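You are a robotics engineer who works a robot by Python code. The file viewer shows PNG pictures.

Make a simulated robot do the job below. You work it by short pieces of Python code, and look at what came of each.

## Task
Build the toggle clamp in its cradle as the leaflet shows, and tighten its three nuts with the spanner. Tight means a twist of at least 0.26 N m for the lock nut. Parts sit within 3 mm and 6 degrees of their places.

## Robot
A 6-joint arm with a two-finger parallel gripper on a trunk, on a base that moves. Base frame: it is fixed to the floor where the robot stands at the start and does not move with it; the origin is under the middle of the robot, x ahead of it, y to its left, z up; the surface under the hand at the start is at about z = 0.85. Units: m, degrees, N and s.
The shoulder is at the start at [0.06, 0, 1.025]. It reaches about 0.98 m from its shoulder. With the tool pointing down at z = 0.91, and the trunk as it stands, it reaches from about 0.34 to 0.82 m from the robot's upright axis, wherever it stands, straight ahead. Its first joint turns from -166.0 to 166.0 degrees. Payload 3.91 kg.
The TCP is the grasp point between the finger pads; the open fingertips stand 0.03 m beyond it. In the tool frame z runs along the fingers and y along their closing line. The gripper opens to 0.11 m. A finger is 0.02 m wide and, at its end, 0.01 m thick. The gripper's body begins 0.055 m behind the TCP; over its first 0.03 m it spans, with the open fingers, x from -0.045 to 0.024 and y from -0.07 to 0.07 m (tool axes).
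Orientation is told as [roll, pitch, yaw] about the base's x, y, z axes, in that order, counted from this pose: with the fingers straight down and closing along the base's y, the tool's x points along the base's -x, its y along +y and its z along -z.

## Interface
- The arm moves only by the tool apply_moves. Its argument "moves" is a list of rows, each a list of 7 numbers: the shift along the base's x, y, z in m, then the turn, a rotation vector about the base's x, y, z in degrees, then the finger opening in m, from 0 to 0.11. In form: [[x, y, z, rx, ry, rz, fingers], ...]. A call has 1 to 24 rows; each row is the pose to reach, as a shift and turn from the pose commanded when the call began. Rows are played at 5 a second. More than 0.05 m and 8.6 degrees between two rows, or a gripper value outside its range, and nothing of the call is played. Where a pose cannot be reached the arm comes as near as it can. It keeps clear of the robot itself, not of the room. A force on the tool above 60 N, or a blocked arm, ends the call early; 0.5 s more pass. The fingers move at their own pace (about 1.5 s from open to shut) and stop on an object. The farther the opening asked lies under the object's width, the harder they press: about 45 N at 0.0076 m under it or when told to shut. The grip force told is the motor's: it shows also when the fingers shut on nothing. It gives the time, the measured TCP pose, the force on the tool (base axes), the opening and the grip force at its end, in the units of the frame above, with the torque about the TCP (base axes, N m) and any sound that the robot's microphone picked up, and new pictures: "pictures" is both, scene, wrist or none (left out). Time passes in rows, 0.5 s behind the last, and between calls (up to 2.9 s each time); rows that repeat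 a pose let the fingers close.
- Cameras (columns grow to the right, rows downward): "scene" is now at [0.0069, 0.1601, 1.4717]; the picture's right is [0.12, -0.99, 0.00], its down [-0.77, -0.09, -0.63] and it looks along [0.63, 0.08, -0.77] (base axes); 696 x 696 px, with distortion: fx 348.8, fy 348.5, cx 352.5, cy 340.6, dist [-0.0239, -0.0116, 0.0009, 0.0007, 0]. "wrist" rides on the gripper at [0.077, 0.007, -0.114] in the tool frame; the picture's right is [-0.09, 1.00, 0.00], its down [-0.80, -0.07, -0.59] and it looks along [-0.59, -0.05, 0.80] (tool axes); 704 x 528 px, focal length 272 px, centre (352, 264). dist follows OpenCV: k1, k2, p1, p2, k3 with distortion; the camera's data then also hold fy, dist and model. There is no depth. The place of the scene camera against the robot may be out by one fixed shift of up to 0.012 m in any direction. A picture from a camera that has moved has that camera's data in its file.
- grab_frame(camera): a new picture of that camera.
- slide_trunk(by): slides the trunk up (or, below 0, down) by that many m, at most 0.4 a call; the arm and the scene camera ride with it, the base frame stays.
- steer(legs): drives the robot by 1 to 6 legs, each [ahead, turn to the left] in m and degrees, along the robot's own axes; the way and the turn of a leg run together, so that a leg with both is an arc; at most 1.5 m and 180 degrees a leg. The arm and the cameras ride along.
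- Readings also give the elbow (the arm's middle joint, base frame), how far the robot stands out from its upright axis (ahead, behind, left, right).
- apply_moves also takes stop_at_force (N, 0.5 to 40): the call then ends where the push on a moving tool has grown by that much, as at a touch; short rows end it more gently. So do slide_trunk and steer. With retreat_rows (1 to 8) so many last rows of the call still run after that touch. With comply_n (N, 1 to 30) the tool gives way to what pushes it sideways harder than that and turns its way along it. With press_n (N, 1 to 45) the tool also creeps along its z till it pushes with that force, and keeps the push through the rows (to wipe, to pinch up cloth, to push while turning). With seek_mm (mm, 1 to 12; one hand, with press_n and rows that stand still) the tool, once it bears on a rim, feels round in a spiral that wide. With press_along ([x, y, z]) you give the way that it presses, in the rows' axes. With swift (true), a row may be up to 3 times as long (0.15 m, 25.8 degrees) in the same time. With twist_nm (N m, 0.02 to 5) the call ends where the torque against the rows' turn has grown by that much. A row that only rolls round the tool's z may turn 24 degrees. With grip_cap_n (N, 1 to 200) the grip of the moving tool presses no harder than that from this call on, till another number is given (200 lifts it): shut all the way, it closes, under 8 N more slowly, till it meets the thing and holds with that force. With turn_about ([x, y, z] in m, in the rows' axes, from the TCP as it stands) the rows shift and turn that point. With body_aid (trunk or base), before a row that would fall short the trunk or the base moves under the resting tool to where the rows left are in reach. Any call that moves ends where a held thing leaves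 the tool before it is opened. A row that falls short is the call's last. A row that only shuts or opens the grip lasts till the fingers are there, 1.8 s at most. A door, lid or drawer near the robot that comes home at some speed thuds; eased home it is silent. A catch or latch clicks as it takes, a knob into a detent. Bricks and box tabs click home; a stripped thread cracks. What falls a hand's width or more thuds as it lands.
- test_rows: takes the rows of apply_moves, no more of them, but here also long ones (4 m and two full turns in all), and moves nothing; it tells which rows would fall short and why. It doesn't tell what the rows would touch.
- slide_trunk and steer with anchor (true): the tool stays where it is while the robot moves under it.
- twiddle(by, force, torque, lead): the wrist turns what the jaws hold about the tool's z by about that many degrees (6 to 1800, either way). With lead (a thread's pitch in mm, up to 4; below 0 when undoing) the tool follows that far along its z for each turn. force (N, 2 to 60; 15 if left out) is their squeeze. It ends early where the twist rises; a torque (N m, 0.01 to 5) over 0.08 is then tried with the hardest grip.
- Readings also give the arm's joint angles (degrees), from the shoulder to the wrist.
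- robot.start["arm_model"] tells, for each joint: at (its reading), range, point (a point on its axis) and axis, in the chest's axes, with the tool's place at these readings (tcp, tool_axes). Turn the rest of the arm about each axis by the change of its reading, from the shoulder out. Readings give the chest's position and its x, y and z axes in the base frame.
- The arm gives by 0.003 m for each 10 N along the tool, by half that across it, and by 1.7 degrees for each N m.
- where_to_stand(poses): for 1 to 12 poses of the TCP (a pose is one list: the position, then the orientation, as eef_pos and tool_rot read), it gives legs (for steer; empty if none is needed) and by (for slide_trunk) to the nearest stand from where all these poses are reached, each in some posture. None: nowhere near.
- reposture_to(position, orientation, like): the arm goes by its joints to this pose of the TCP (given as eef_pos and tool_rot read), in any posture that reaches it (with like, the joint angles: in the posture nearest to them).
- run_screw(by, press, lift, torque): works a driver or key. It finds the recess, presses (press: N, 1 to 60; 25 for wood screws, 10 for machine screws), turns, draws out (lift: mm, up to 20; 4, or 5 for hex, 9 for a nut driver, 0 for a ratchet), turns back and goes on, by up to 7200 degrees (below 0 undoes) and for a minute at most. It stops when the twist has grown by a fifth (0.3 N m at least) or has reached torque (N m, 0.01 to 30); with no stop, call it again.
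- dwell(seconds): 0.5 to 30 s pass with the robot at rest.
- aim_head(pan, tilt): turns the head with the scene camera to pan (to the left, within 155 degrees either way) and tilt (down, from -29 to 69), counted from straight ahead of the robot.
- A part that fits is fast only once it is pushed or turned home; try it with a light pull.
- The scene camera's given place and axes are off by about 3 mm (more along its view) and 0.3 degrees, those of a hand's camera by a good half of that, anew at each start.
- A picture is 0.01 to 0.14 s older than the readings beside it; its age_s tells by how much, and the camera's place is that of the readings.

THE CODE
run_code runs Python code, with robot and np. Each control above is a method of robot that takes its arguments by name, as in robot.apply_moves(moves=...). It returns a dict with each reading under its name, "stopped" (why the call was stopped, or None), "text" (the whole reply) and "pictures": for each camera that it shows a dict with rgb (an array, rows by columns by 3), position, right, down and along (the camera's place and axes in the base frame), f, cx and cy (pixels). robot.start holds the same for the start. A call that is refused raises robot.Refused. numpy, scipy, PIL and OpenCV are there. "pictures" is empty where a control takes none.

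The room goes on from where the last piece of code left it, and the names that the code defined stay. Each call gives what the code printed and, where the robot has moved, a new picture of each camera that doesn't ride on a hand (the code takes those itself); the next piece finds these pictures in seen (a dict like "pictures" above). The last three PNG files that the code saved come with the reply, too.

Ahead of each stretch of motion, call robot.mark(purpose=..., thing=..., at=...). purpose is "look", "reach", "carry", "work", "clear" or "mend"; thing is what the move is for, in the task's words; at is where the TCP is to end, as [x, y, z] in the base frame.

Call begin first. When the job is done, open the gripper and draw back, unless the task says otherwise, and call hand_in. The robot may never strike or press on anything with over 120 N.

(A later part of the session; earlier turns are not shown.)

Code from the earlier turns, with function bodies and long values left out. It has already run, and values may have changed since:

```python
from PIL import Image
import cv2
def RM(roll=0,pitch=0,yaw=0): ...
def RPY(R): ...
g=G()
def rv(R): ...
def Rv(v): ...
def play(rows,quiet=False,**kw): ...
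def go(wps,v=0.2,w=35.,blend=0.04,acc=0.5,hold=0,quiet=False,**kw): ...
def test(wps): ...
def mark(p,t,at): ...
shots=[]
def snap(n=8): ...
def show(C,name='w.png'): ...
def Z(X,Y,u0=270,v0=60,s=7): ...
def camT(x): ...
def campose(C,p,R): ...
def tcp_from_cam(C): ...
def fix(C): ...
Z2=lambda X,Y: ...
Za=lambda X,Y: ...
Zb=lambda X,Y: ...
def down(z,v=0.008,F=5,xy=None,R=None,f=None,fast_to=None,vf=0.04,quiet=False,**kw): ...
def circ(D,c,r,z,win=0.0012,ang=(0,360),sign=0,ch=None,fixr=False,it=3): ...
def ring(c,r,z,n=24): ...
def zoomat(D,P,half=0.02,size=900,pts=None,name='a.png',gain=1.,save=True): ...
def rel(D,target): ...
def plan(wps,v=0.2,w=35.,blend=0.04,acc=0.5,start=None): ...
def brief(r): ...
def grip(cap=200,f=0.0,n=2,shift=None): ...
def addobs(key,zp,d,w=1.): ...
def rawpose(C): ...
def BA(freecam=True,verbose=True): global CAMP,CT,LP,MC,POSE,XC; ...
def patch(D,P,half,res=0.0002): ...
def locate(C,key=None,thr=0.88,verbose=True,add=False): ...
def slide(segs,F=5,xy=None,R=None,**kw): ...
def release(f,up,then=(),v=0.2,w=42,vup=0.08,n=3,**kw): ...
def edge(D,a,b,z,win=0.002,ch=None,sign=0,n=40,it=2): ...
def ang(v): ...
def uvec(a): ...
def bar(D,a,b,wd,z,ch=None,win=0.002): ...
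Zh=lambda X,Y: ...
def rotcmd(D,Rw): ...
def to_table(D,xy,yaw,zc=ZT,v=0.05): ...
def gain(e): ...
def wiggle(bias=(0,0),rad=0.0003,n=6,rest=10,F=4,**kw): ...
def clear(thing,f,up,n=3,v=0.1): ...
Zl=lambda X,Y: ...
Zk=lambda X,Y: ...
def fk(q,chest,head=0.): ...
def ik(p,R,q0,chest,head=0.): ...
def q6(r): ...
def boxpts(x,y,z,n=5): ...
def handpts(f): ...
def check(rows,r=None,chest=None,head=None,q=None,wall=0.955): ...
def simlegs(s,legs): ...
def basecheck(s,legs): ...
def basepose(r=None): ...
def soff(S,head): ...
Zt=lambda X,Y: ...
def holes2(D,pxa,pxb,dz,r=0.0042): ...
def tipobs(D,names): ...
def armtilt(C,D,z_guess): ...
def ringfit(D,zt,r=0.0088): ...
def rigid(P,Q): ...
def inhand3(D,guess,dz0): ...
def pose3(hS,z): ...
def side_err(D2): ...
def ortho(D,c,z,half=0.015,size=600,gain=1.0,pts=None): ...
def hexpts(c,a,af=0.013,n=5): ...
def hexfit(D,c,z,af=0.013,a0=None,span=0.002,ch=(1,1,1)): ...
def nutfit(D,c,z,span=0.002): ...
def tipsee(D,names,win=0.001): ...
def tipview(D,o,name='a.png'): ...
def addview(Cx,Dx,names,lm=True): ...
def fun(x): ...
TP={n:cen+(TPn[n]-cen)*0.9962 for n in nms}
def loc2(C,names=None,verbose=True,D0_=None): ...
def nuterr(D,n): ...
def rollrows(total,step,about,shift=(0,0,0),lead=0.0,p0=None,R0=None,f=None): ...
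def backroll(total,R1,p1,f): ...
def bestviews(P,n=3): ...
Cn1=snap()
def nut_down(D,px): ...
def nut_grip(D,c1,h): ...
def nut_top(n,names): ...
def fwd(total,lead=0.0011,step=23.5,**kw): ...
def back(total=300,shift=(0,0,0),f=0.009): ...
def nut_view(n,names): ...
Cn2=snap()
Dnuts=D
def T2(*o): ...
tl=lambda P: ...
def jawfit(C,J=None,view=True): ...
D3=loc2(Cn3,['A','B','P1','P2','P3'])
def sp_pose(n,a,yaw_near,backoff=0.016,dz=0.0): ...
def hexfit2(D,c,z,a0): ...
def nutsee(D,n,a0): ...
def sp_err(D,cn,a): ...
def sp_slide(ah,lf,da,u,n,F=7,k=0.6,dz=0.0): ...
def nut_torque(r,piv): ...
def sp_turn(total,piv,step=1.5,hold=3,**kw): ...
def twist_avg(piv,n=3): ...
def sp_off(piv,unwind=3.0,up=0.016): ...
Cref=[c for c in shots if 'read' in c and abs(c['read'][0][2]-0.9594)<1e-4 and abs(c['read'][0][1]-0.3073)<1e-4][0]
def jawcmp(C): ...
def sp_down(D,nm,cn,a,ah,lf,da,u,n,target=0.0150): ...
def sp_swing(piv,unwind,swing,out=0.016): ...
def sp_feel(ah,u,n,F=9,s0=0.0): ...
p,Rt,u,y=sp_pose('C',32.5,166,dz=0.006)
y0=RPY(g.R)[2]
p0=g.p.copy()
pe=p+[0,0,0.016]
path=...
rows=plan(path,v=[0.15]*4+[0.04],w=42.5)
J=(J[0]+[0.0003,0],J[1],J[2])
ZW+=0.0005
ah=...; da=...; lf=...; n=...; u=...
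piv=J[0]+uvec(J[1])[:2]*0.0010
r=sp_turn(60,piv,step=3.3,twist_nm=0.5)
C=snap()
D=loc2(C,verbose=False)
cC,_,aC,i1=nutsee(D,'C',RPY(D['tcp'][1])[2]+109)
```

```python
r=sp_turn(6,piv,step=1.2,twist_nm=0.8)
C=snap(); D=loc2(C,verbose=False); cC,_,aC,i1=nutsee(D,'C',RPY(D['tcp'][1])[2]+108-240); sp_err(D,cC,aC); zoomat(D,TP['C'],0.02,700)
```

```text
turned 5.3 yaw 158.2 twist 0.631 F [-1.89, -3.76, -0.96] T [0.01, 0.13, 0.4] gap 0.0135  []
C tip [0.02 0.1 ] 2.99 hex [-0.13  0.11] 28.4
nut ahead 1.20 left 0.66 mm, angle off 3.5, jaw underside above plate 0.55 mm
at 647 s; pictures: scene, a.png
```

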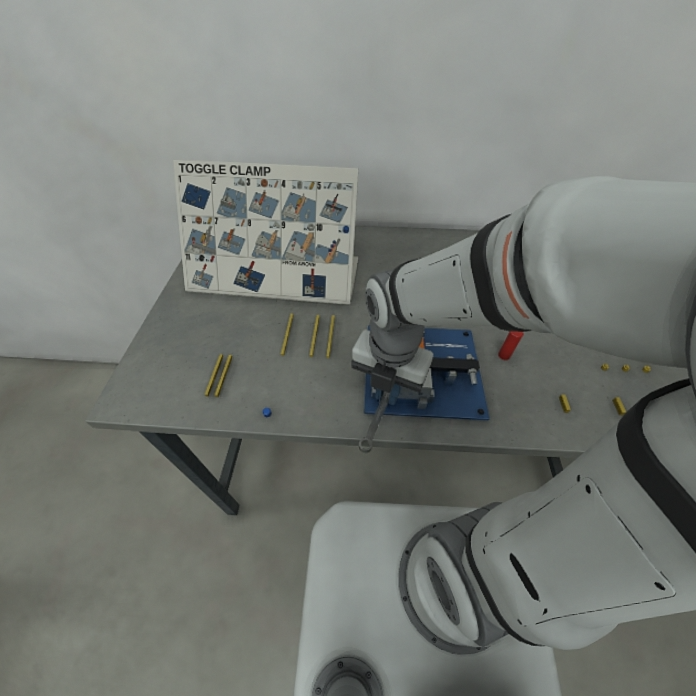

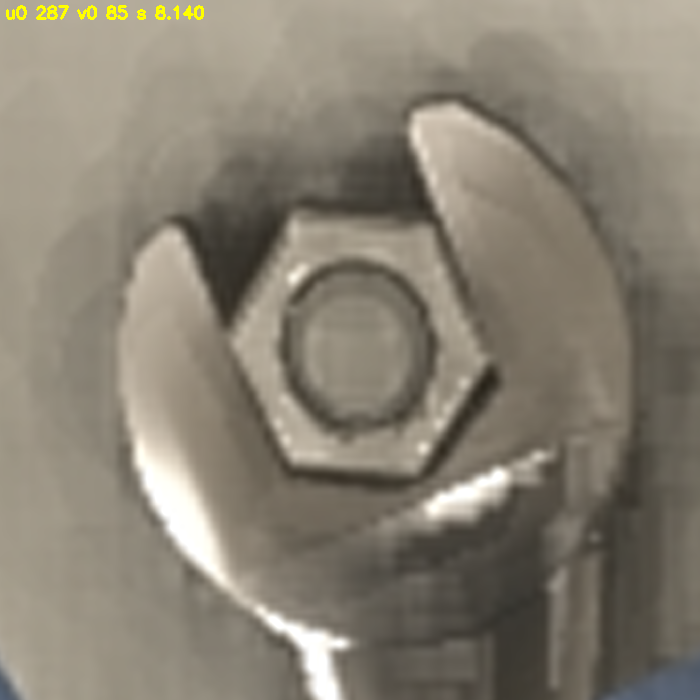

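```python
print([l for l in g.last['text'].split('\n') if 'sound' in l or 'heard' in l])
ims=[]
for Cx in shots[-5:]:
    Dx=loc2(Cx,verbose=False); c,rr,q=circ(Dx,TP['C'],0.003,TP['C'][2],win=0.0006,ch=(1,1,1),sign=-1,fixr=True); out=[]
    for a in(33,-27):
        n_=uvec(a)[:2]; t_=np.array([n_[1],-n_[0]]); e=edge(Dx,c+n_*0.0065-t_*0.003,c+n_*0.0065+t_*0.003,0.9236,win=0.0006,ch=(1,1,1),sign=-1); out.append(ang(e[1]-e[0])+90)
    e=edge(Dx,[0.330,0.1683],[0.345,0.168],0.917,win=0.002,ch=(1,0,0),sign=1); e2=edge(Dx,[0.3145,0.175],[0.3152,0.205],0.917,win=0.002,ch=(1,0,0),sign=-1)
    print(np.round(out,1),'plate edge',round(ang(e2[1]-e2[0]),2),RPY(Dx['tcp'][1]).round(2)); ims.append(ortho(Dx,c,0.9236,0.012,360,gain=1.3))
Image.fromarray(np.hstack(ims)).save('a.png')
```

```text
[]
[ 36.8 -27.6] plate edge 89.3 [-4.000e-02  0.000e+00  1.668e+02]
[ 34.8 -27.8] plate edge 89.25 [-4.0000e-02  1.0000e-02  1.6728e+02]
[ 34.9 -26. ] plate edge 89.48 [-3.000e-02 -3.000e-02  1.674e+02]
[ 31.5 -28.8] plate edge 89.35 [1.9000e-01 2.0000e-02 1.6413e+02]
[ 29.3 -23.3] plate edge 89.45 [ 4.9000e-01 -1.0000e-02  1.5873e+02]
at 647 s; pictures: a.png
```

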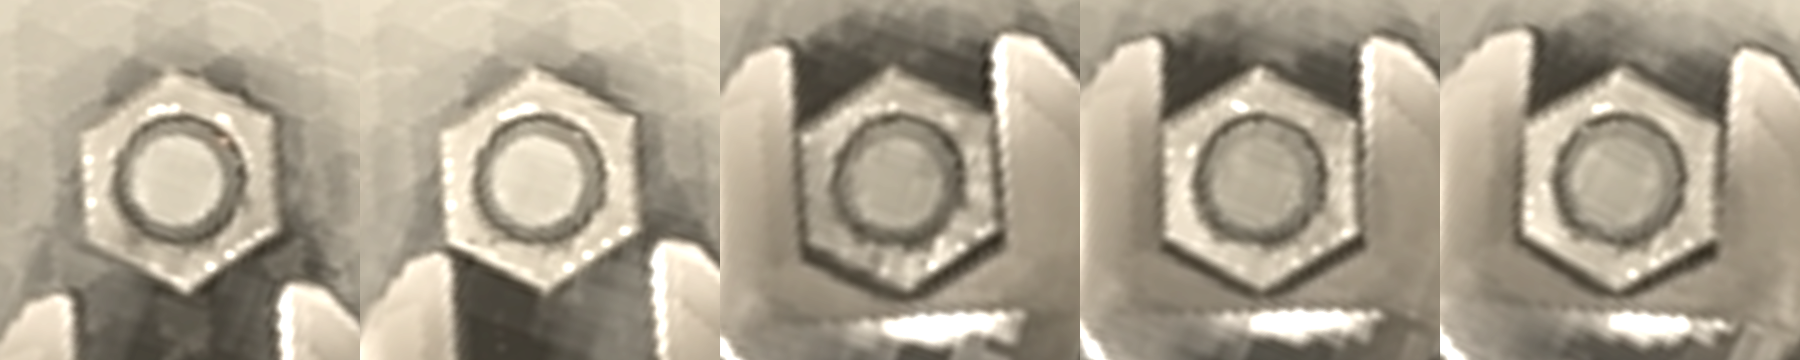

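```python
mark('mend','nut',TP['C']-RM(0,0,185)@np.r_[piv,0]+[0,0,0.024])
r=sp_turn(-27,piv,step=2.5); print(r['joint angles'])
C=snap(); D=loc2(C,verbose=False); cC,_,aC,i1=nutsee(D,'C',(RPY(D['tcp'][1])[2]+103)%60); sp_err(D,cC,aC); zoomat(D,TP['C'],0.02,700)
```

```text
turned -25.5 yaw -176.3 twist -0.574 F [-0.88, 3.26, -0.43] T [0.13, 0.04, -0.39] gap 0.0135  []
[-17.9, -8.0, 0.0, 143.8, -0.2, 44.2, -166.3]
C tip [-0.01  0.  ] 2.97 hex [-0.14 -0.08] 47.5
nut ahead 0.83 left -0.67 mm, angle off -2.4, jaw underside above plate 0.58 mm
at 650 s; pictures: scene, a.png
```

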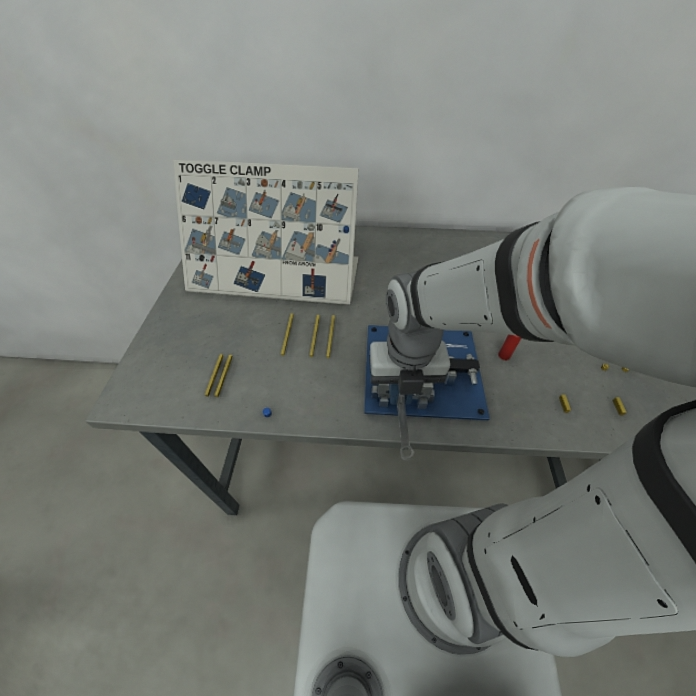

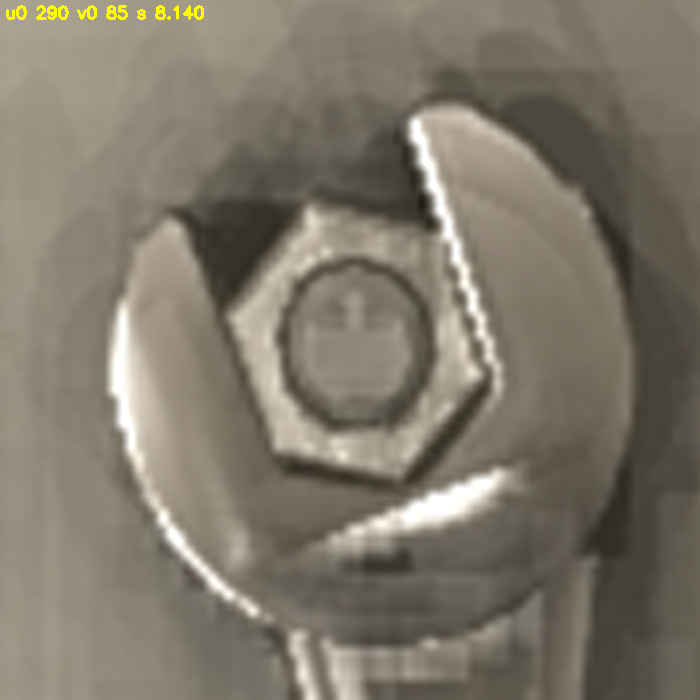

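```python
def nutheight(Dx,n,a):
    c,rr,q=circ(Dx,TP[n],0.003,TP[n][2],win=0.001,ch=(1,1,1),sign=-1,fixr=True); c,rr,q=circ(Dx,c,0.003,TP[n][2],win=0.0005,ch=(1,1,1),sign=-1)
    d=TP[n]-Dx['position']; t=d[:2]/-d[2]; out=[]
    for k in range(6):
        n_=uvec(a+60*k)[:2]; w=-(n_@t)
        if w>0.25:
            t_=np.array([n_[1],-n_[0]]); e=edge(Dx,c+n_*0.0063-t_*0.0027,c+n_*0.0063+t_*0.0027,0.9236,win=0.0008,ch=(1,1,1),sign=-1)
            s=((e[0]+e[1])/2-c)@n_; out.append(round((0.9236+(0.0065-s)/w-TP[n][2])*1000,2))
    return out,round(np.linalg.norm(t),2),round(rr*1000,2),ortho(Dx,c,0.9236,0.012,360,gain=1.0,pts=np.r_[hexpts(c,a,n=2)])
ims=[]
for nm,Dx,l in(('Cn2',loc2(Cn2,verbose=False),(('B',56.5),('C',33.3))),('Dnuts',Dnuts,(('B',56.5),('C',33.3))),('Cn3',D3,(('A',16),)),('Cn1',loc2(Cn1,verbose=False),(('C',33.3),))):
    for n_,a in l:
        o=nutheight(Dx,n_,a); print(nm,n_,o[:3]); ims.append(o[3])
Image.fromarray(np.vstack([np.hstack(ims[:3]),np.hstack(ims[3:])])).save('a.png')
```

```text
Cn2 B ([np.float64(-1.46), np.float64(-1.15)], np.float64(0.45), np.float64(3.07))
Cn2 C ([np.float64(-1.28), np.float64(-1.58)], np.float64(0.48), np.float64(3.14))
Dnuts B ([np.float64(-1.06), np.float64(-1.09)], np.float64(0.41), np.float64(3.07))
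Dnuts C ([np.float64(-1.73), np.float64(-1.44)], np.float64(0.64), np.float64(2.99))
Cn3 A ([np.float64(-1.13), np.float64(-1.7)], np.float64(0.47), np.float64(2.96))
Cn1 C ([np.float64(-1.24), np.float64(-0.65)], np.float64(0.47), np.float64(2.99))
at 650 s; pictures: a.png
```

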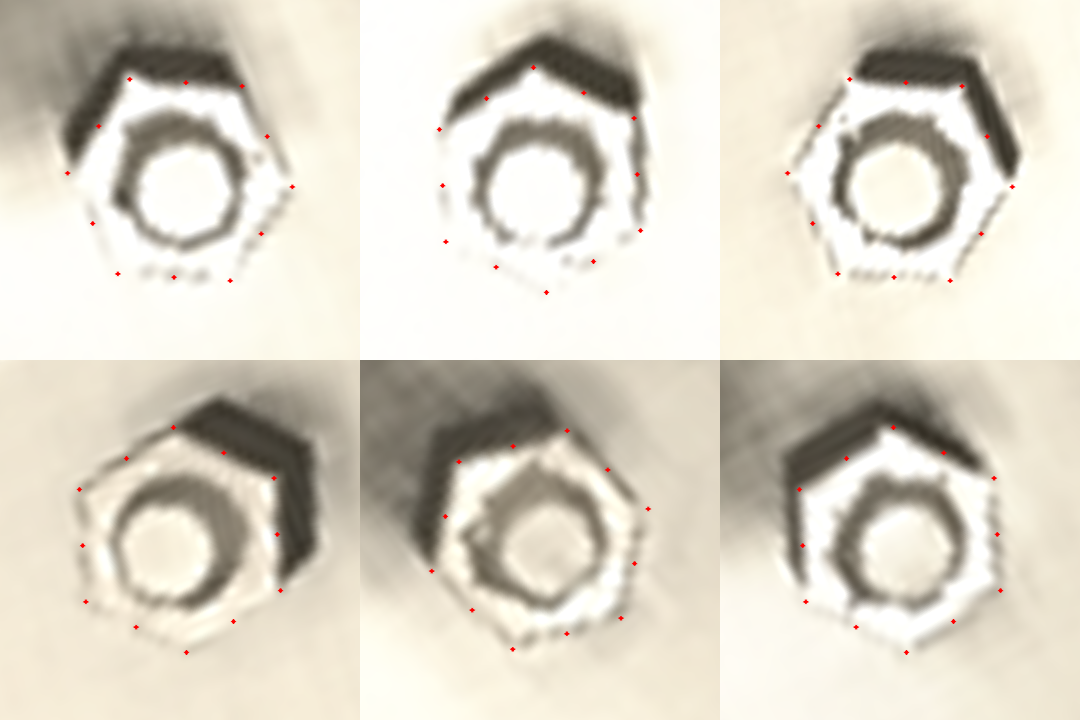

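```python
ks=set()
for p_,R_,f_,r_ in g.log: ks|=set(r_.keys())
print(ks)
for p_,R_,f_,r_ in g.log:
    for l in r_['text'].split('\n'):
        if any(w in l.lower() for w in('sound','heard','click','crack','thud')): print(r_['t'],l)
ims=[]
for Cx in(Cref,shots[-6],shots[-1]):
    Dt=campose(Cx,np.zeros(3),np.diag([1.,1,1])); im=ortho(Dt,[0.008,0],0.0242,0.065,1300); ims.append(im[:,450:850])
im=np.hstack(ims)
for y in range(0,1300,50): cv2.line(im,(0,y),(im.shape[1],y),(255,0,0),1)
Image.fromarray(im).save('a.png')
```

```text
{'chest position', 'stopped in row 2', 'stopped', 'eef_pos', 'force', "joints allow a turn about the tool's z of", 'stopped in row 10', 'stopped in row 6', 'stopped in row 13', 'the tool went since the first touch', 'stopped in row 18', 'stopped in row 23', 'trunk travel left (down, up)', 'text', 'chest axes', 'tool_rot', 'torque', 'stands out', 'stopped in row 19', 'finger_force', 'head pan, tilt', 'stopped in row 7', 'stopped in row 4', 'finger_gap', 'mean force', 'stopped in row 17', 'stopped in row 8', 'elbow', 'stopped in row 22', 'stopped in row 11', 'joint angles', 'robot x, y, heading', 'stopped in row 9', 't', 'stopped in row 5'}
at 650 s; pictures: a.png
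```

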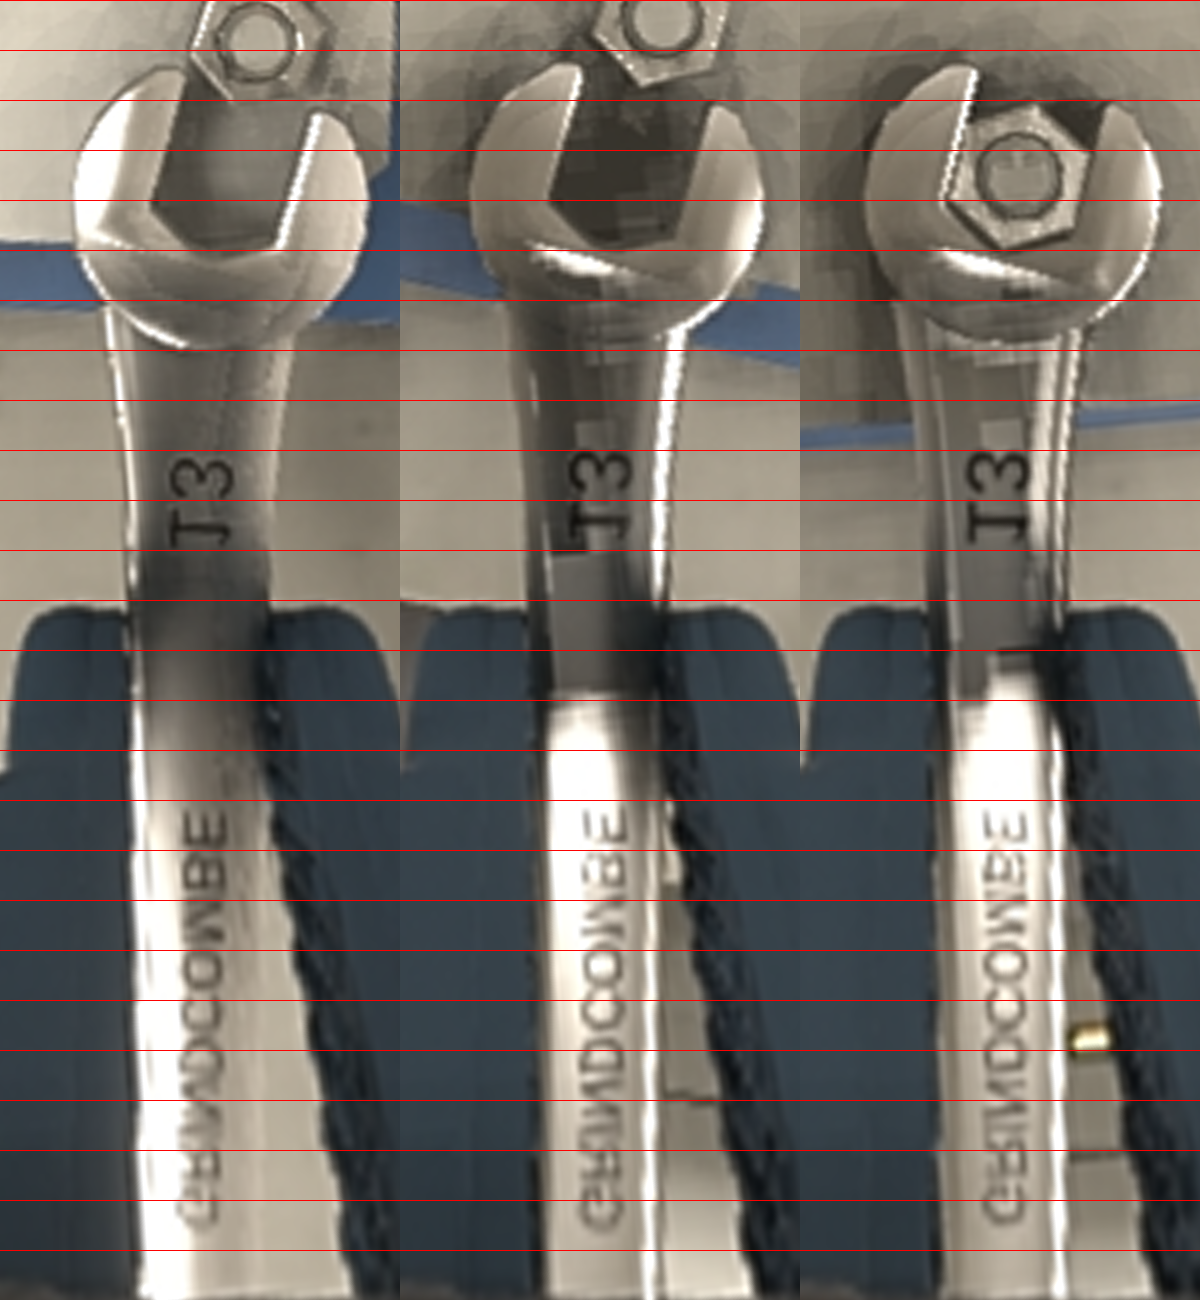

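```python
print([k for k in g.last if k not in ks and k!='pictures'])
zj=0.0247; J=(np.array([0.0542,-0.0023]),-16.2,J[2]); ZW=0.917+0.0010+zj+0.0055
def sp_swing(piv,unwind,swing,out=0.016):
    ab=g.R@np.r_[piv,0]; c=g.p+ab; u0=g.R@np.r_[uvec(J[1])[:2],0]; rows=[]
    def at(a,s):
        Rz_=Rv([0,0,a]); return (c-Rz_@(ab+u0*s),Rz_@g.R,g.f)
    rows=[at(unwind*0.6,0),at(unwind,0.001),at(unwind,0.005),at(unwind,0.0105),at(unwind,out-0.001)]
    n=int(np.ceil(abs(swing)/8.0)); rows+=[at(unwind+swing*k/n,out) for k in range(1,n+1)]; rows+=[rows[-1]]
    return play(rows,stop_at_force=10)
def sp_engage(nm,a0):
    C=snap(); D=loc2(C,verbose=False); cn,_,a,i1=nutsee(D,nm,a0); ah,lf,da,u,n=sp_err(D,cn,a)
    if abs(lf)>0.002 or abs(da)>3.5: return D,ah,lf,da,u,n
    if abs(lf+0.0001)>0.0003 or abs(da)>0.8:
        c=np.r_[J[0],0]; Rn=Rv([0,0,da*0.7])@g.R; play([(g.p+g.R@c-Rn@c+n*(lf+0.0001)*0.55,Rn,g.f)],quiet=True)
    r=sp_feel(ah,u,n,s0=max(ah*1000-14.6,0))
    C=snap(); D=loc2(C,verbose=False); cn,_,a,i1=nutsee(D,nm,a); return (D,*sp_err(D,cn,a))
mark('mend','nut',TP['C']-RM(0,0,121)@np.r_[piv,0]+[0,0,0.024])
r=sp_swing(piv,-4.0,-60,0.0148)
if not r['stopped']: D,ah,lf,da,u,n=sp_engage('C',47.5)
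zoomat(D,TP['C']-u*0.004,0.022,800)
```

```text
[]
t 654.7 pos [0.303, 0.291, 0.9476] rot [0.3, 0.1, 120.3] F [-0.2, 0.0, -0.4] T [-0.04, -0.04, -0.02] gap 0.0134 gf 45.1 stop 
C tip [0.01 0.02] 2.98 hex [ 0.03 -0.14] 46.1
nut ahead 15.58 left -0.64 mm, angle off -0.5, jaw underside above plate 1.75 mm
t 657.9 pos [0.3125, 0.2805, 0.9495] rot [0.3, 0.0, 120.1] F [-0.5, 0.7, -0.4] T [-0.01, -0.01, -0.03] gap 0.0134 gf 44.9 stop 
C tip [-0.   -0.02] 3.02 hex [ 0.12 -0.11] 45.7
nut ahead 1.12 left 0.12 mm, angle off -0.5, jaw underside above plate 2.70 mm
at 658 s; pictures: scene, a.png
```

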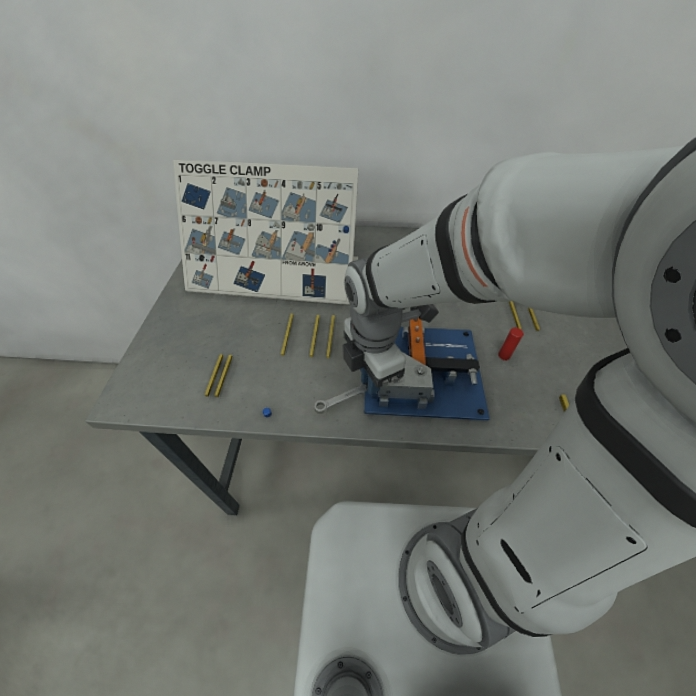

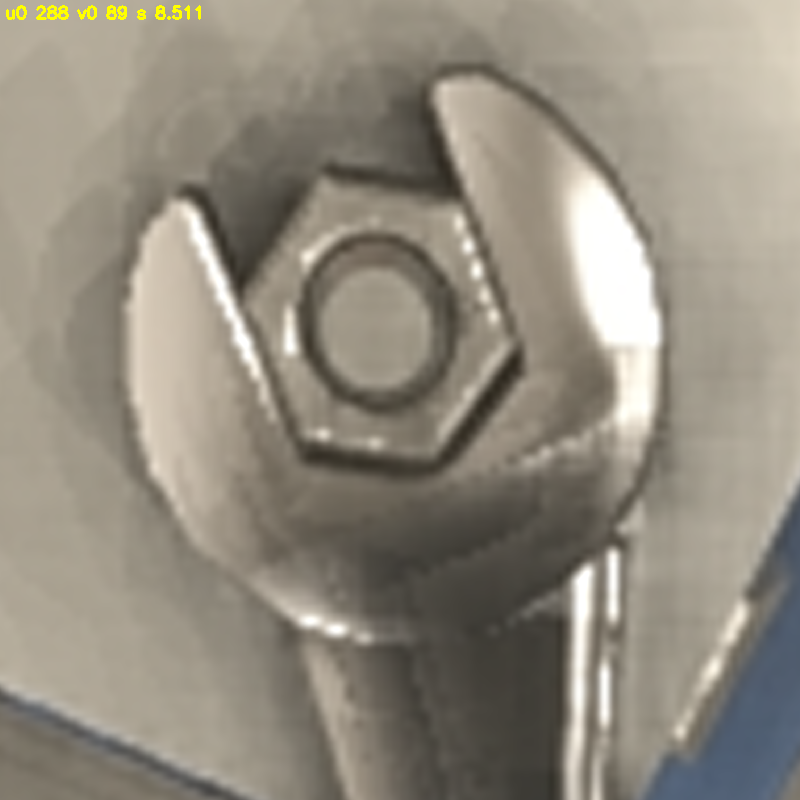

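```python
piv=J[0]+uvec(J[1])[:2]*0.0011
mark('mend','nut',TP['C']-RM(0,0,150)@np.r_[piv,0]+[0,0,0.024])
play([(g.p+[0,0,-0.0004],g.R,g.f)],quiet=True)
r=sp_turn(-30,piv,step=3); print(r['joint angles'],[k for k in g.last if k not in ks and k!='pictures'])
C=snap(); D=loc2(C,verbose=False); cC,_,aC,i1=nutsee(D,'C',(RPY(D['tcp'][1])[2]+103)%60); sp_err(D,cC,aC); zoomat(D,TP['C'],0.02,700)
```

```text
turned -30.0 yaw 150.1 twist -0.187 F [0.26, 3.47, -0.95] T [0.08, 0.03, -0.01] gap 0.0134  []
[-23.4, -5.7, 0.0, 141.6, 0.0, 44.0, -127.3] []
C tip [0.02 0.01] 2.99 hex [-0.28  0.11] 12.9
nut ahead 1.21 left -0.29 mm, angle off -3.3, jaw underside above plate 1.22 mm
at 661 s; pictures: scene, a.png
```

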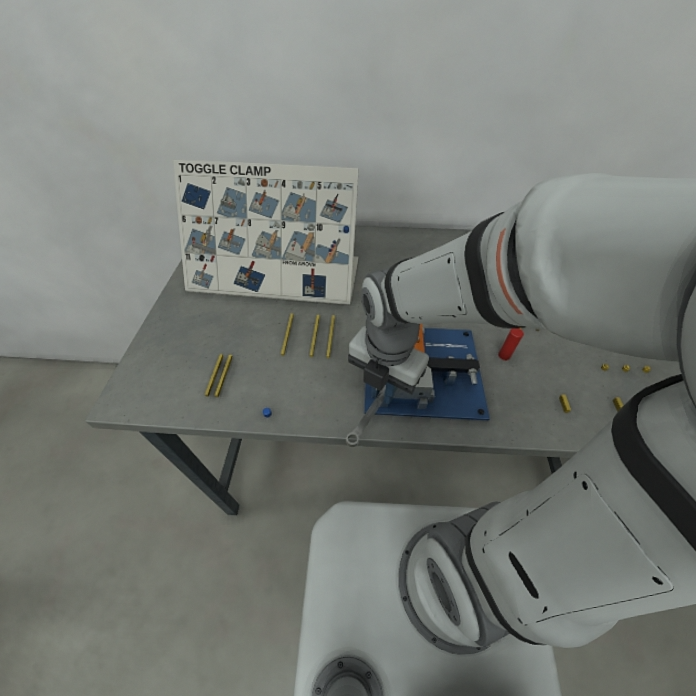

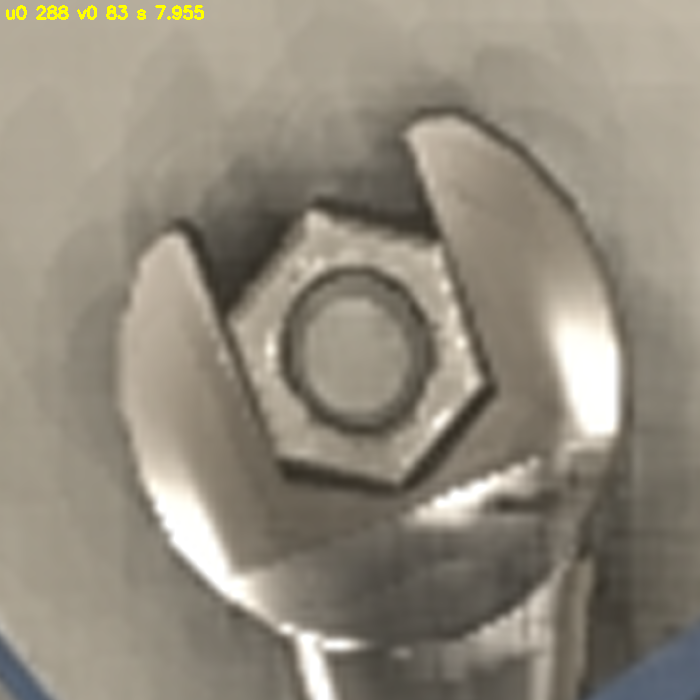

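```python
r=sp_turn(-10,piv,step=2.5)
C=snap(); D=loc2(C,verbose=False); cC,_,aC,i1=nutsee(D,'C',(RPY(D['tcp'][1])[2]+103)%60)
mark('work','nut',TP['C']-RM(0,0,128)@np.r_[piv,0]+[0,0,0.024])
r=sp_turn(27,piv,step=2.5,twist_nm=0.7)
C=snap(); D=loc2(C,verbose=False); cC,_,aC,i1=nutsee(D,'C',(RPY(D['tcp'][1])[2]+109)%60); sp_err(D,cC,aC); zoomat(D,TP['C'],0.02,700)
```

```text
turned -10.0 yaw 160.1 twist -0.096 F [-0.86, 1.32, -0.49] T [0.02, 0.05, -0.04] gap 0.0134  []
C tip [0.   0.02] 2.99 hex [-0.25  0.11] 23.2
turned 26.4 yaw 133.7 twist 0.289 F [-0.7, -0.05, -1.79] T [-0.1, 0.04, 0.26] gap 0.0134  []
C tip [0.04 0.05] 3.02 hex [ 0.19 -0.02] 3.2
nut ahead 1.50 left 0.40 mm, angle off 3.0, jaw underside above plate 1.48 mm
at 666 s; pictures: scene, a.png
```

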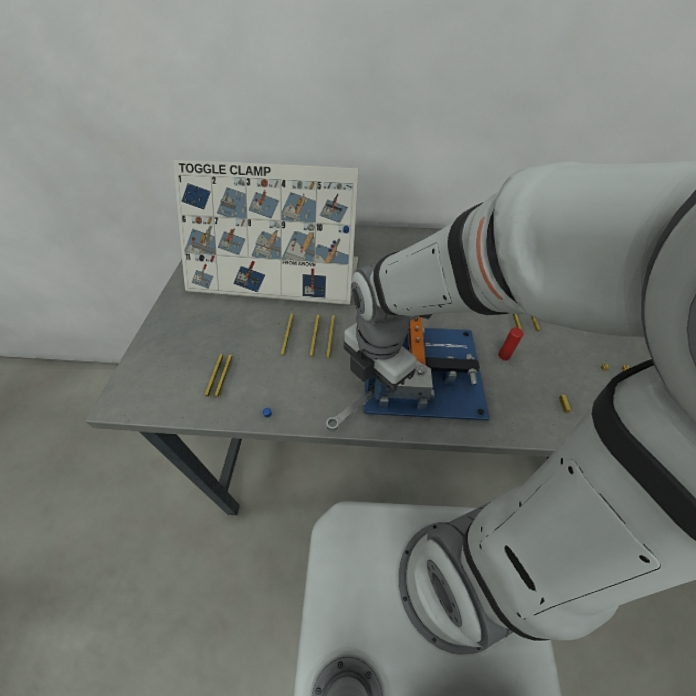

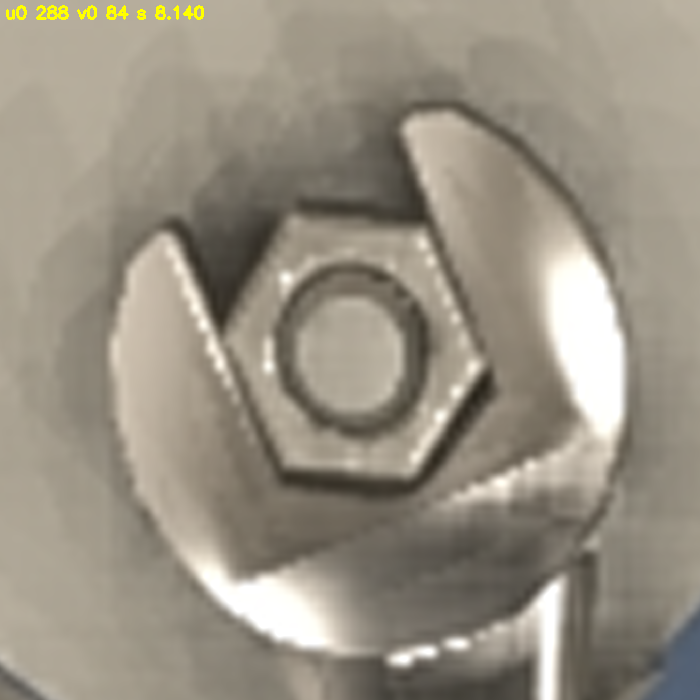

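```python
r=sp_turn(15,piv,step=2,twist_nm=0.5)
if not r['stopped']: twist_avg(piv,2)
print([k for k in g.last if k not in ks and k!='pictures'])
C=snap(); D=loc2(C,verbose=False); cC,_,aC,i1=nutsee(D,'C',(RPY(D['tcp'][1])[2]+109)%60); sp_err(D,cC,aC); cA,_,aA,i2=nutsee(D,'A',40.3); show(C); Image.fromarray(np.hstack([i1,i2])).save('a.png')
```

```text
turned 15.2 yaw 118.5 twist 0.595 F [-3.39, -2.95, 0.38] T [-0.1, 0.08, 0.35] gap 0.0134  []
twist [0.595 0.561 0.454] mean 0.537
[]
C tip [-0.06  0.24] 3.01 hex [0.06 0.11] 47.7
nut ahead 1.45 left 0.49 mm, angle off 3.0, jaw underside above plate 1.92 mm
A tip [-0.   -0.14] 2.98 hex [ 0.13 -0.58] 41.0
at 670 s; pictures: scene, w.png, a.png
```

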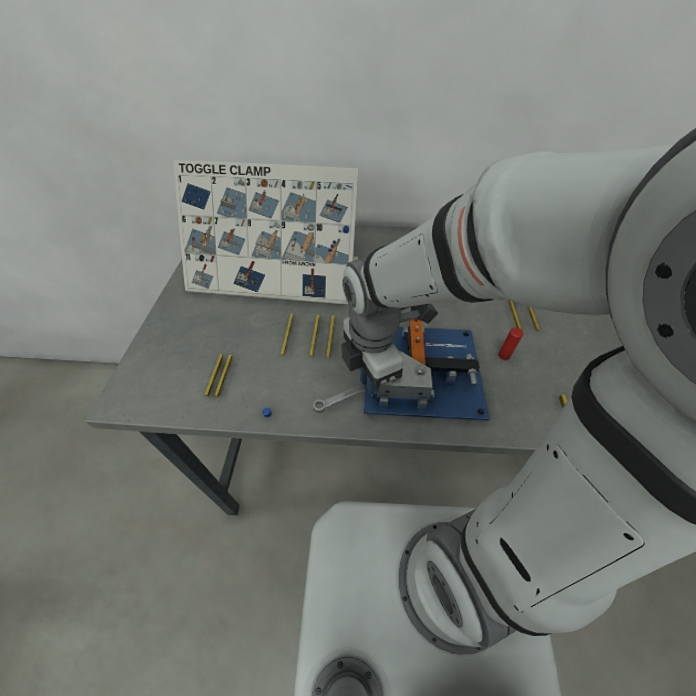

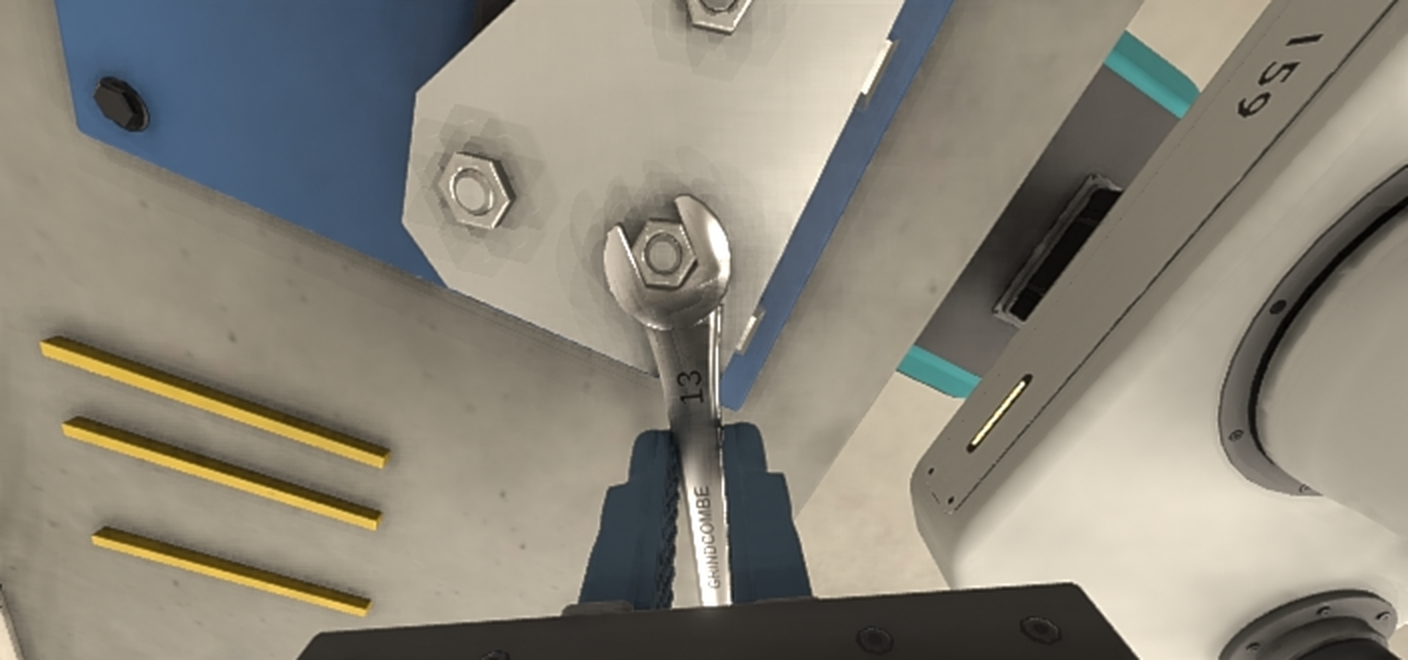

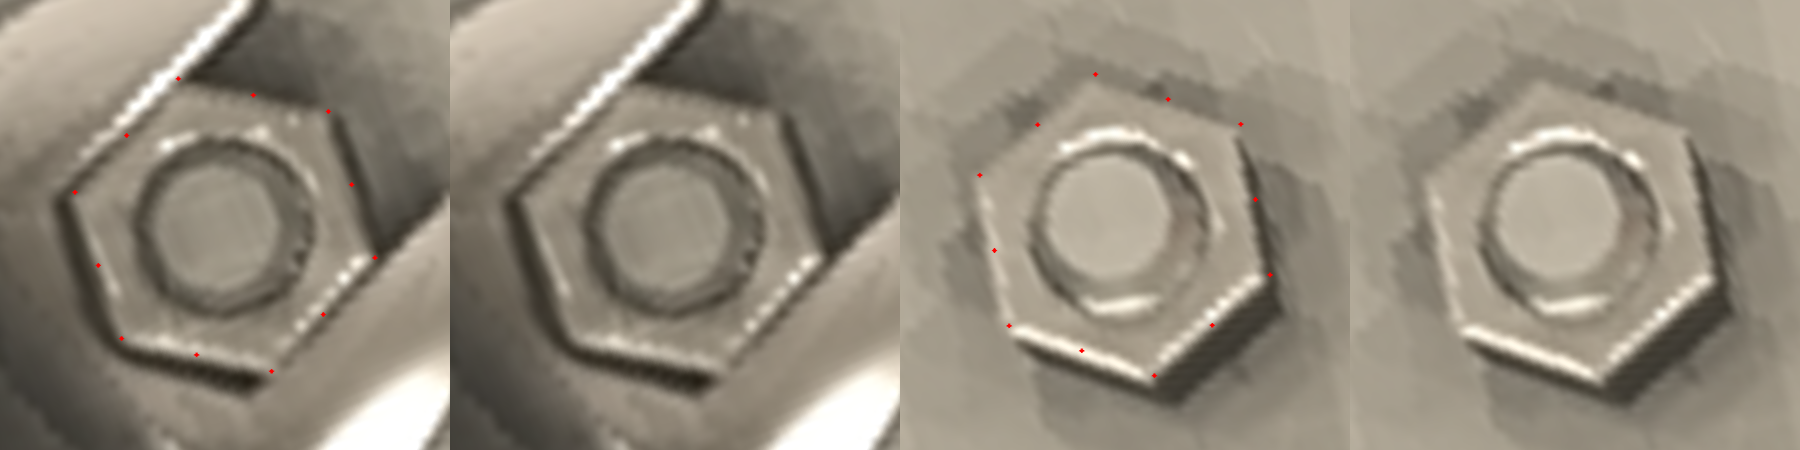

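```python
mark('clear','nut',g.p+[0,0,0.014])
r=sp_off(piv,4.0,0.014)
p,Rt,u,y=sp_pose('A',aA,115,0.0165,dz=0.005); print(p,y)
mark('carry','spanner',p)
r=go([(p+[-0.004,0,0.008],Rt,None),(p,None,None)],v=[0.08,0.03],hold=1)
C=snap(); D=loc2(C,verbose=False); cA,_,aA,i1=nutsee(D,'A',aA); ah,lf,da,u,n=sp_err(D,cA,aA)
mark('work','spanner',TP['A']-g.R@np.r_[J[0],0]+[0,0,0.023])
ZW-=0.0004
r,D,cA,aA,ah,lf,da,u,n=sp_down(D,'A',cA,aA,ah,lf+0.0001,da,u,n,0.0152)
if not r['stopped']: D,ah,lf,da,u,n=sp_engage('A',aA)
zoomat(D,TP['A']-u*0.004,0.022,800)
```

```text
t 671.2 pos [0.3103, 0.2791, 0.9635] rot [0.4, 0.0, 122.1] F [0.7, -0.7, 0.5] T [-0.01, -0.01, 0.04] gap 0.0134 gf 44.8 stop 
[0.34820704 0.30022345 0.9532    ] 114.84418020729893
t 673.1 pos [0.3495, 0.2997, 0.9533] rot [0.1, 0.0, 114.9] F [-0.6, 0.5, -0.3] T [-0.02, -0.01, -0.01] gap 0.0134 gf 44.9 stop 
A tip [ 0.02 -0.11] 2.98 hex [ 0.31 -0.27] 41.6
nut ahead 15.92 left -0.91 mm, angle off 0.4, jaw underside above plate 6.33 mm
t 674.1 pos [0.351, 0.2982, 0.9485] rot [0.1, 0.0, 114.9] F [-0.6, 0.3, -0.1] T [-0.02, -0.02, 0.02] gap 0.0134 gf 45.5 stop 
A tip [ 0.03 -0.13] 2.98 hex [ 0.27 -0.35] 41.2
nut ahead 15.19 left -0.07 mm, angle off -0.0, jaw underside above plate 1.04 mm
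A tip [ 0.03 -0.13] 2.98 hex [ 0.27 -0.35] 41.2
nut ahead 15.19 left -0.08 mm, angle off -0.0, jaw underside above plate 1.03 mm
t 676.7 pos [0.3582, 0.2889, 0.9488] rot [0.0, -0.1, 115.2] F [1.6, 1.4, -1.5] T [0.09, 0.0, 0.16] gap 0.0134 gf 45.1 stop 
A tip [ 0.07 -0.07] 3.01 hex [ 0.2  -0.31] 41.5
nut ahead 1.59 left 0.24 mm, angle off -0.3, jaw underside above plate 0.53 mm
at 677 s; pictures: scene, a.png
```

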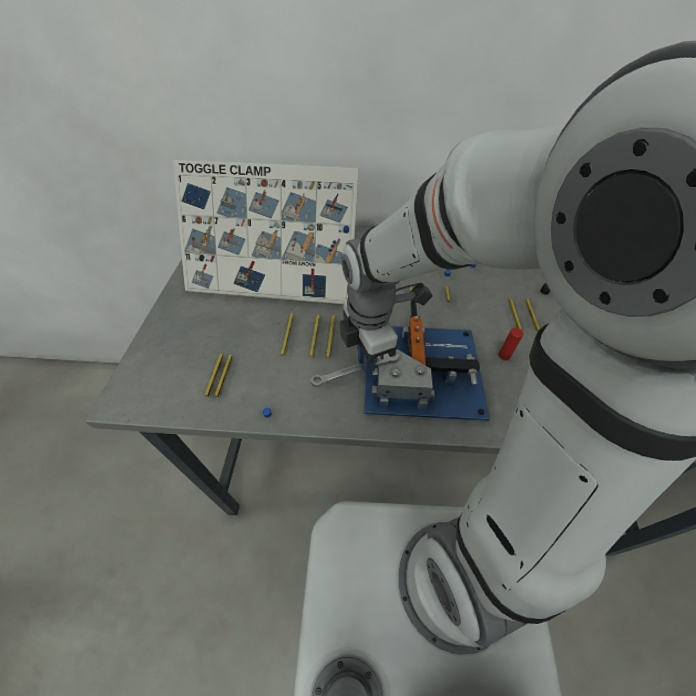

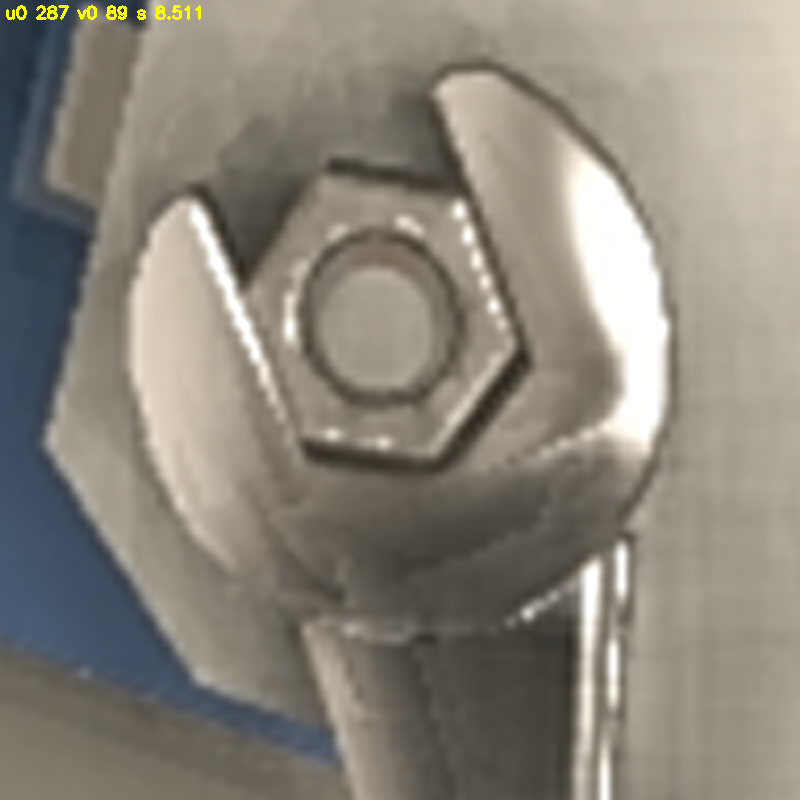

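```python
piv=J[0]+uvec(J[1])[:2]*0.0014
mark('work','nut',TP['A']-RM(0,0,106)@np.r_[piv,0]+[0,0,0.023])
r=sp_turn(9,piv,step=1.5,twist_nm=0.7)
if not r['stopped']: twist_avg(piv,2)
print([k for k in g.last if k not in ks and k!='pictures'])
C=snap(); D=loc2(C,verbose=False); cA,_,aA,i1=nutsee(D,'A',(RPY(D['tcp'][1])[2]+109)%60); sp_err(D,cA,aA); zoomat(D,TP['A'],0.02,700)
```

```text
turned 8.3 yaw 106.9 twist 0.542 F [-3.73, 0.69, 0.22] T [0.04, 0.11, 0.36] gap 0.0135  []
twist [0.542 0.626 0.659] mean 0.609
[]
A tip [ 0.03 -0.16] 3.03 hex [ 0.33 -0.  ] 35.5
nut ahead 1.41 left 0.62 mm, angle off 2.5, jaw underside above plate 1.08 mm
at 680 s; pictures: scene, a.png
```

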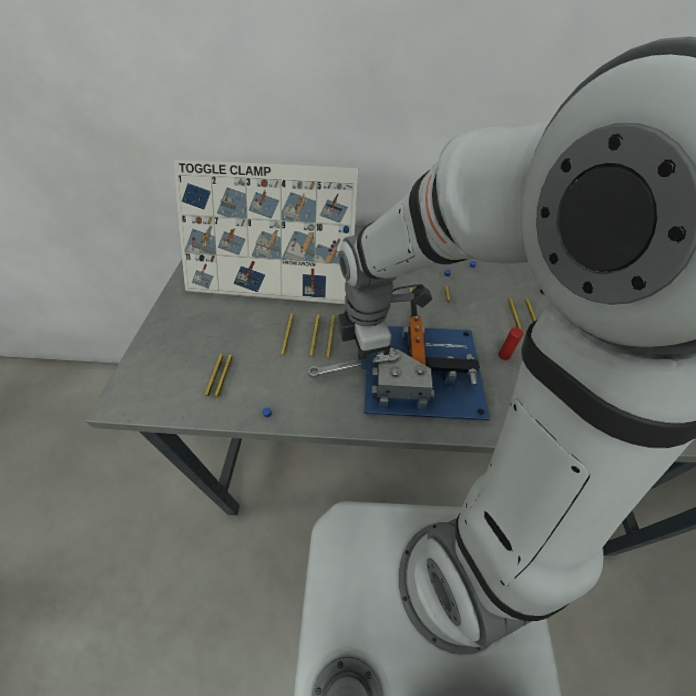

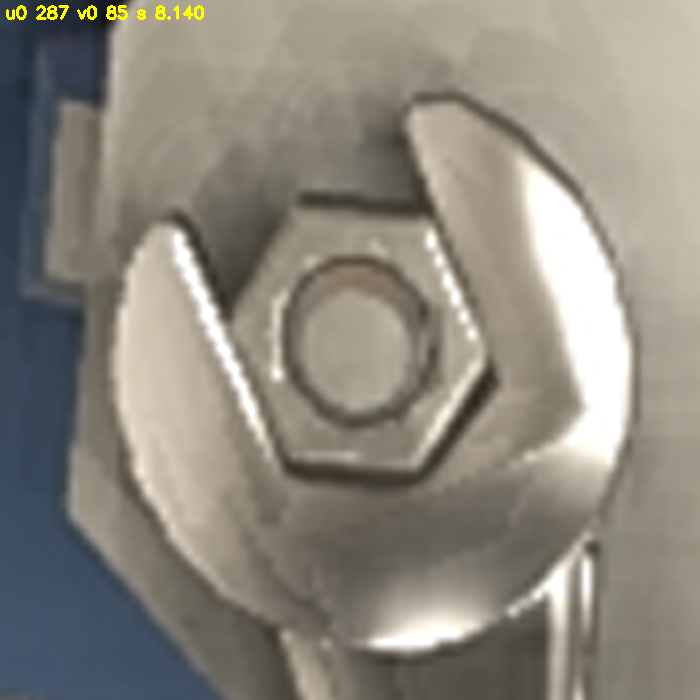

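```python
am=robot.start['arm_model']; print(am['range'] if 'range' in am else [j['range'] for j in am['joints']] if 'joints' in am else am)
cB,_,aB,i1=nutsee(D,'B',44); p,Rt,u,y=sp_pose('B',44,178,0.0165,dz=0.005); print(p,y)
test([(g.p+[0,0,0.016],None,None),([0.30,0.24,0.966],RM(0,0,145),None),(p+[0,0,0.01],Rt,None),(p-[0,0,0.005],None,None)])
```

```text
[[-164.0, 164.0], [-84.0, 118.0], [0.0, 0.0], [2.0, 147.0], [-164.0, 164.0], [-115.0, 115.0], [-172.0, 172.0]]
B tip [-0.47  0.05] 3.08 hex [-0.56  0.31] 46.3
[0.27867139 0.18385274 0.9528    ] 177.8
every row is in reach
at 680 s; pictures: scene
```

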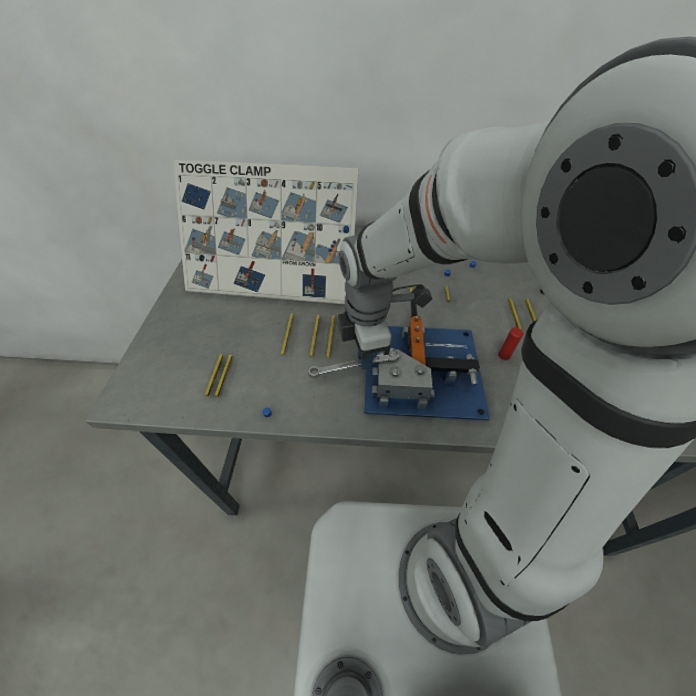

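```python
mark('clear','nut',g.p+[0,0,0.016])
r=sp_off(piv,4.0,0.016)
mark('carry','spanner',p)
r=go([([0.305,0.24,0.966],RM(0,0,145),None),(p+[0,0,0.011],Rt,None),(p,None,None)],v=[0.12,0.12,0.03],w=42,hold=1); print(r['joint angles'])
C=snap(); D=loc2(C,verbose=False); cB,_,aB,i1=nutsee(D,'B',44); ah,lf,da,u,n=sp_err(D,cB,aB); show(C)
mark('work','spanner',TP['B']-g.R@np.r_[J[0],0]+[0,0,0.023])
if abs(da)<2.2 and abs(lf)<0.004:
    r,D,cB,aB,ah,lf,da,u,n=sp_down(D,'B',cB,aB,ah,lf+0.0001,da,u,n,0.0152); print(r['joint angles'])
    if not r['stopped']: D,ah,lf,da,u,n=sp_engage('B',aB)
zoomat(D,TP['B']-u*0.004,0.022,800)
```

```text
t 681.9 pos [0.3631, 0.2902, 0.9642] rot [0.1, 0.2, 110.2] F [0.4, -0.6, -1.0] T [0.01, -0.02, -0.01] gap 0.0134 gf 45.0 stop 
t 684.9 pos [0.2804, 0.184, 0.953] rot [0.1, 0.1, 177.5] F [0.2, 0.3, -0.3] T [-0.02, -0.05, -0.01] gap 0.0134 gf 45.1 stop 
[-8.6, -11.1, 0.0, 145.9, -0.2, 45.2, -169.4]
B tip [-0.11 -0.01] 2.96 hex [-0.12 -0.22] 45.4
nut ahead 15.68 left 1.05 mm, angle off 1.4, jaw underside above plate 4.88 mm
t 686.0 pos [0.2797, 0.1838, 0.9492] rot [0.1, 0.3, 178.5] F [-0.1, 0.2, -0.4] T [0.01, 0.0, -0.03] gap 0.0134 gf 44.8 stop 
B tip [-0.11 -0.  ] 2.94 hex [ 0.06 -0.28] 44.9
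nut ahead 15.44 left 0.22 mm, angle off -0.0, jaw underside above plate 1.53 mm
[-8.5, -10.7, 0.0, 146.2, -0.2, 44.4, -170.4]
B tip [-0.11 -0.  ] 2.94 hex [ 0.06 -0.28] 44.9
nut ahead 15.45 left 0.22 mm, angle off -0.0, jaw underside above plate 1.52 mm
t 688.9 pos [0.2943, 0.1871, 0.9493] rot [-0.4, 0.0, 179.0] F [-1.4, -0.3, -1.0] T [-0.03, 0.08, -0.04] gap 0.0134 gf 44.6 stop 
B tip [-0.03  0.01] 2.98 hex [-0.03 -0.03] 46.2
nut ahead 1.25 left -0.03 mm, angle off 0.6, jaw underside above plate 2.49 mm
at 689 s; pictures: scene, w.png, a.png
```

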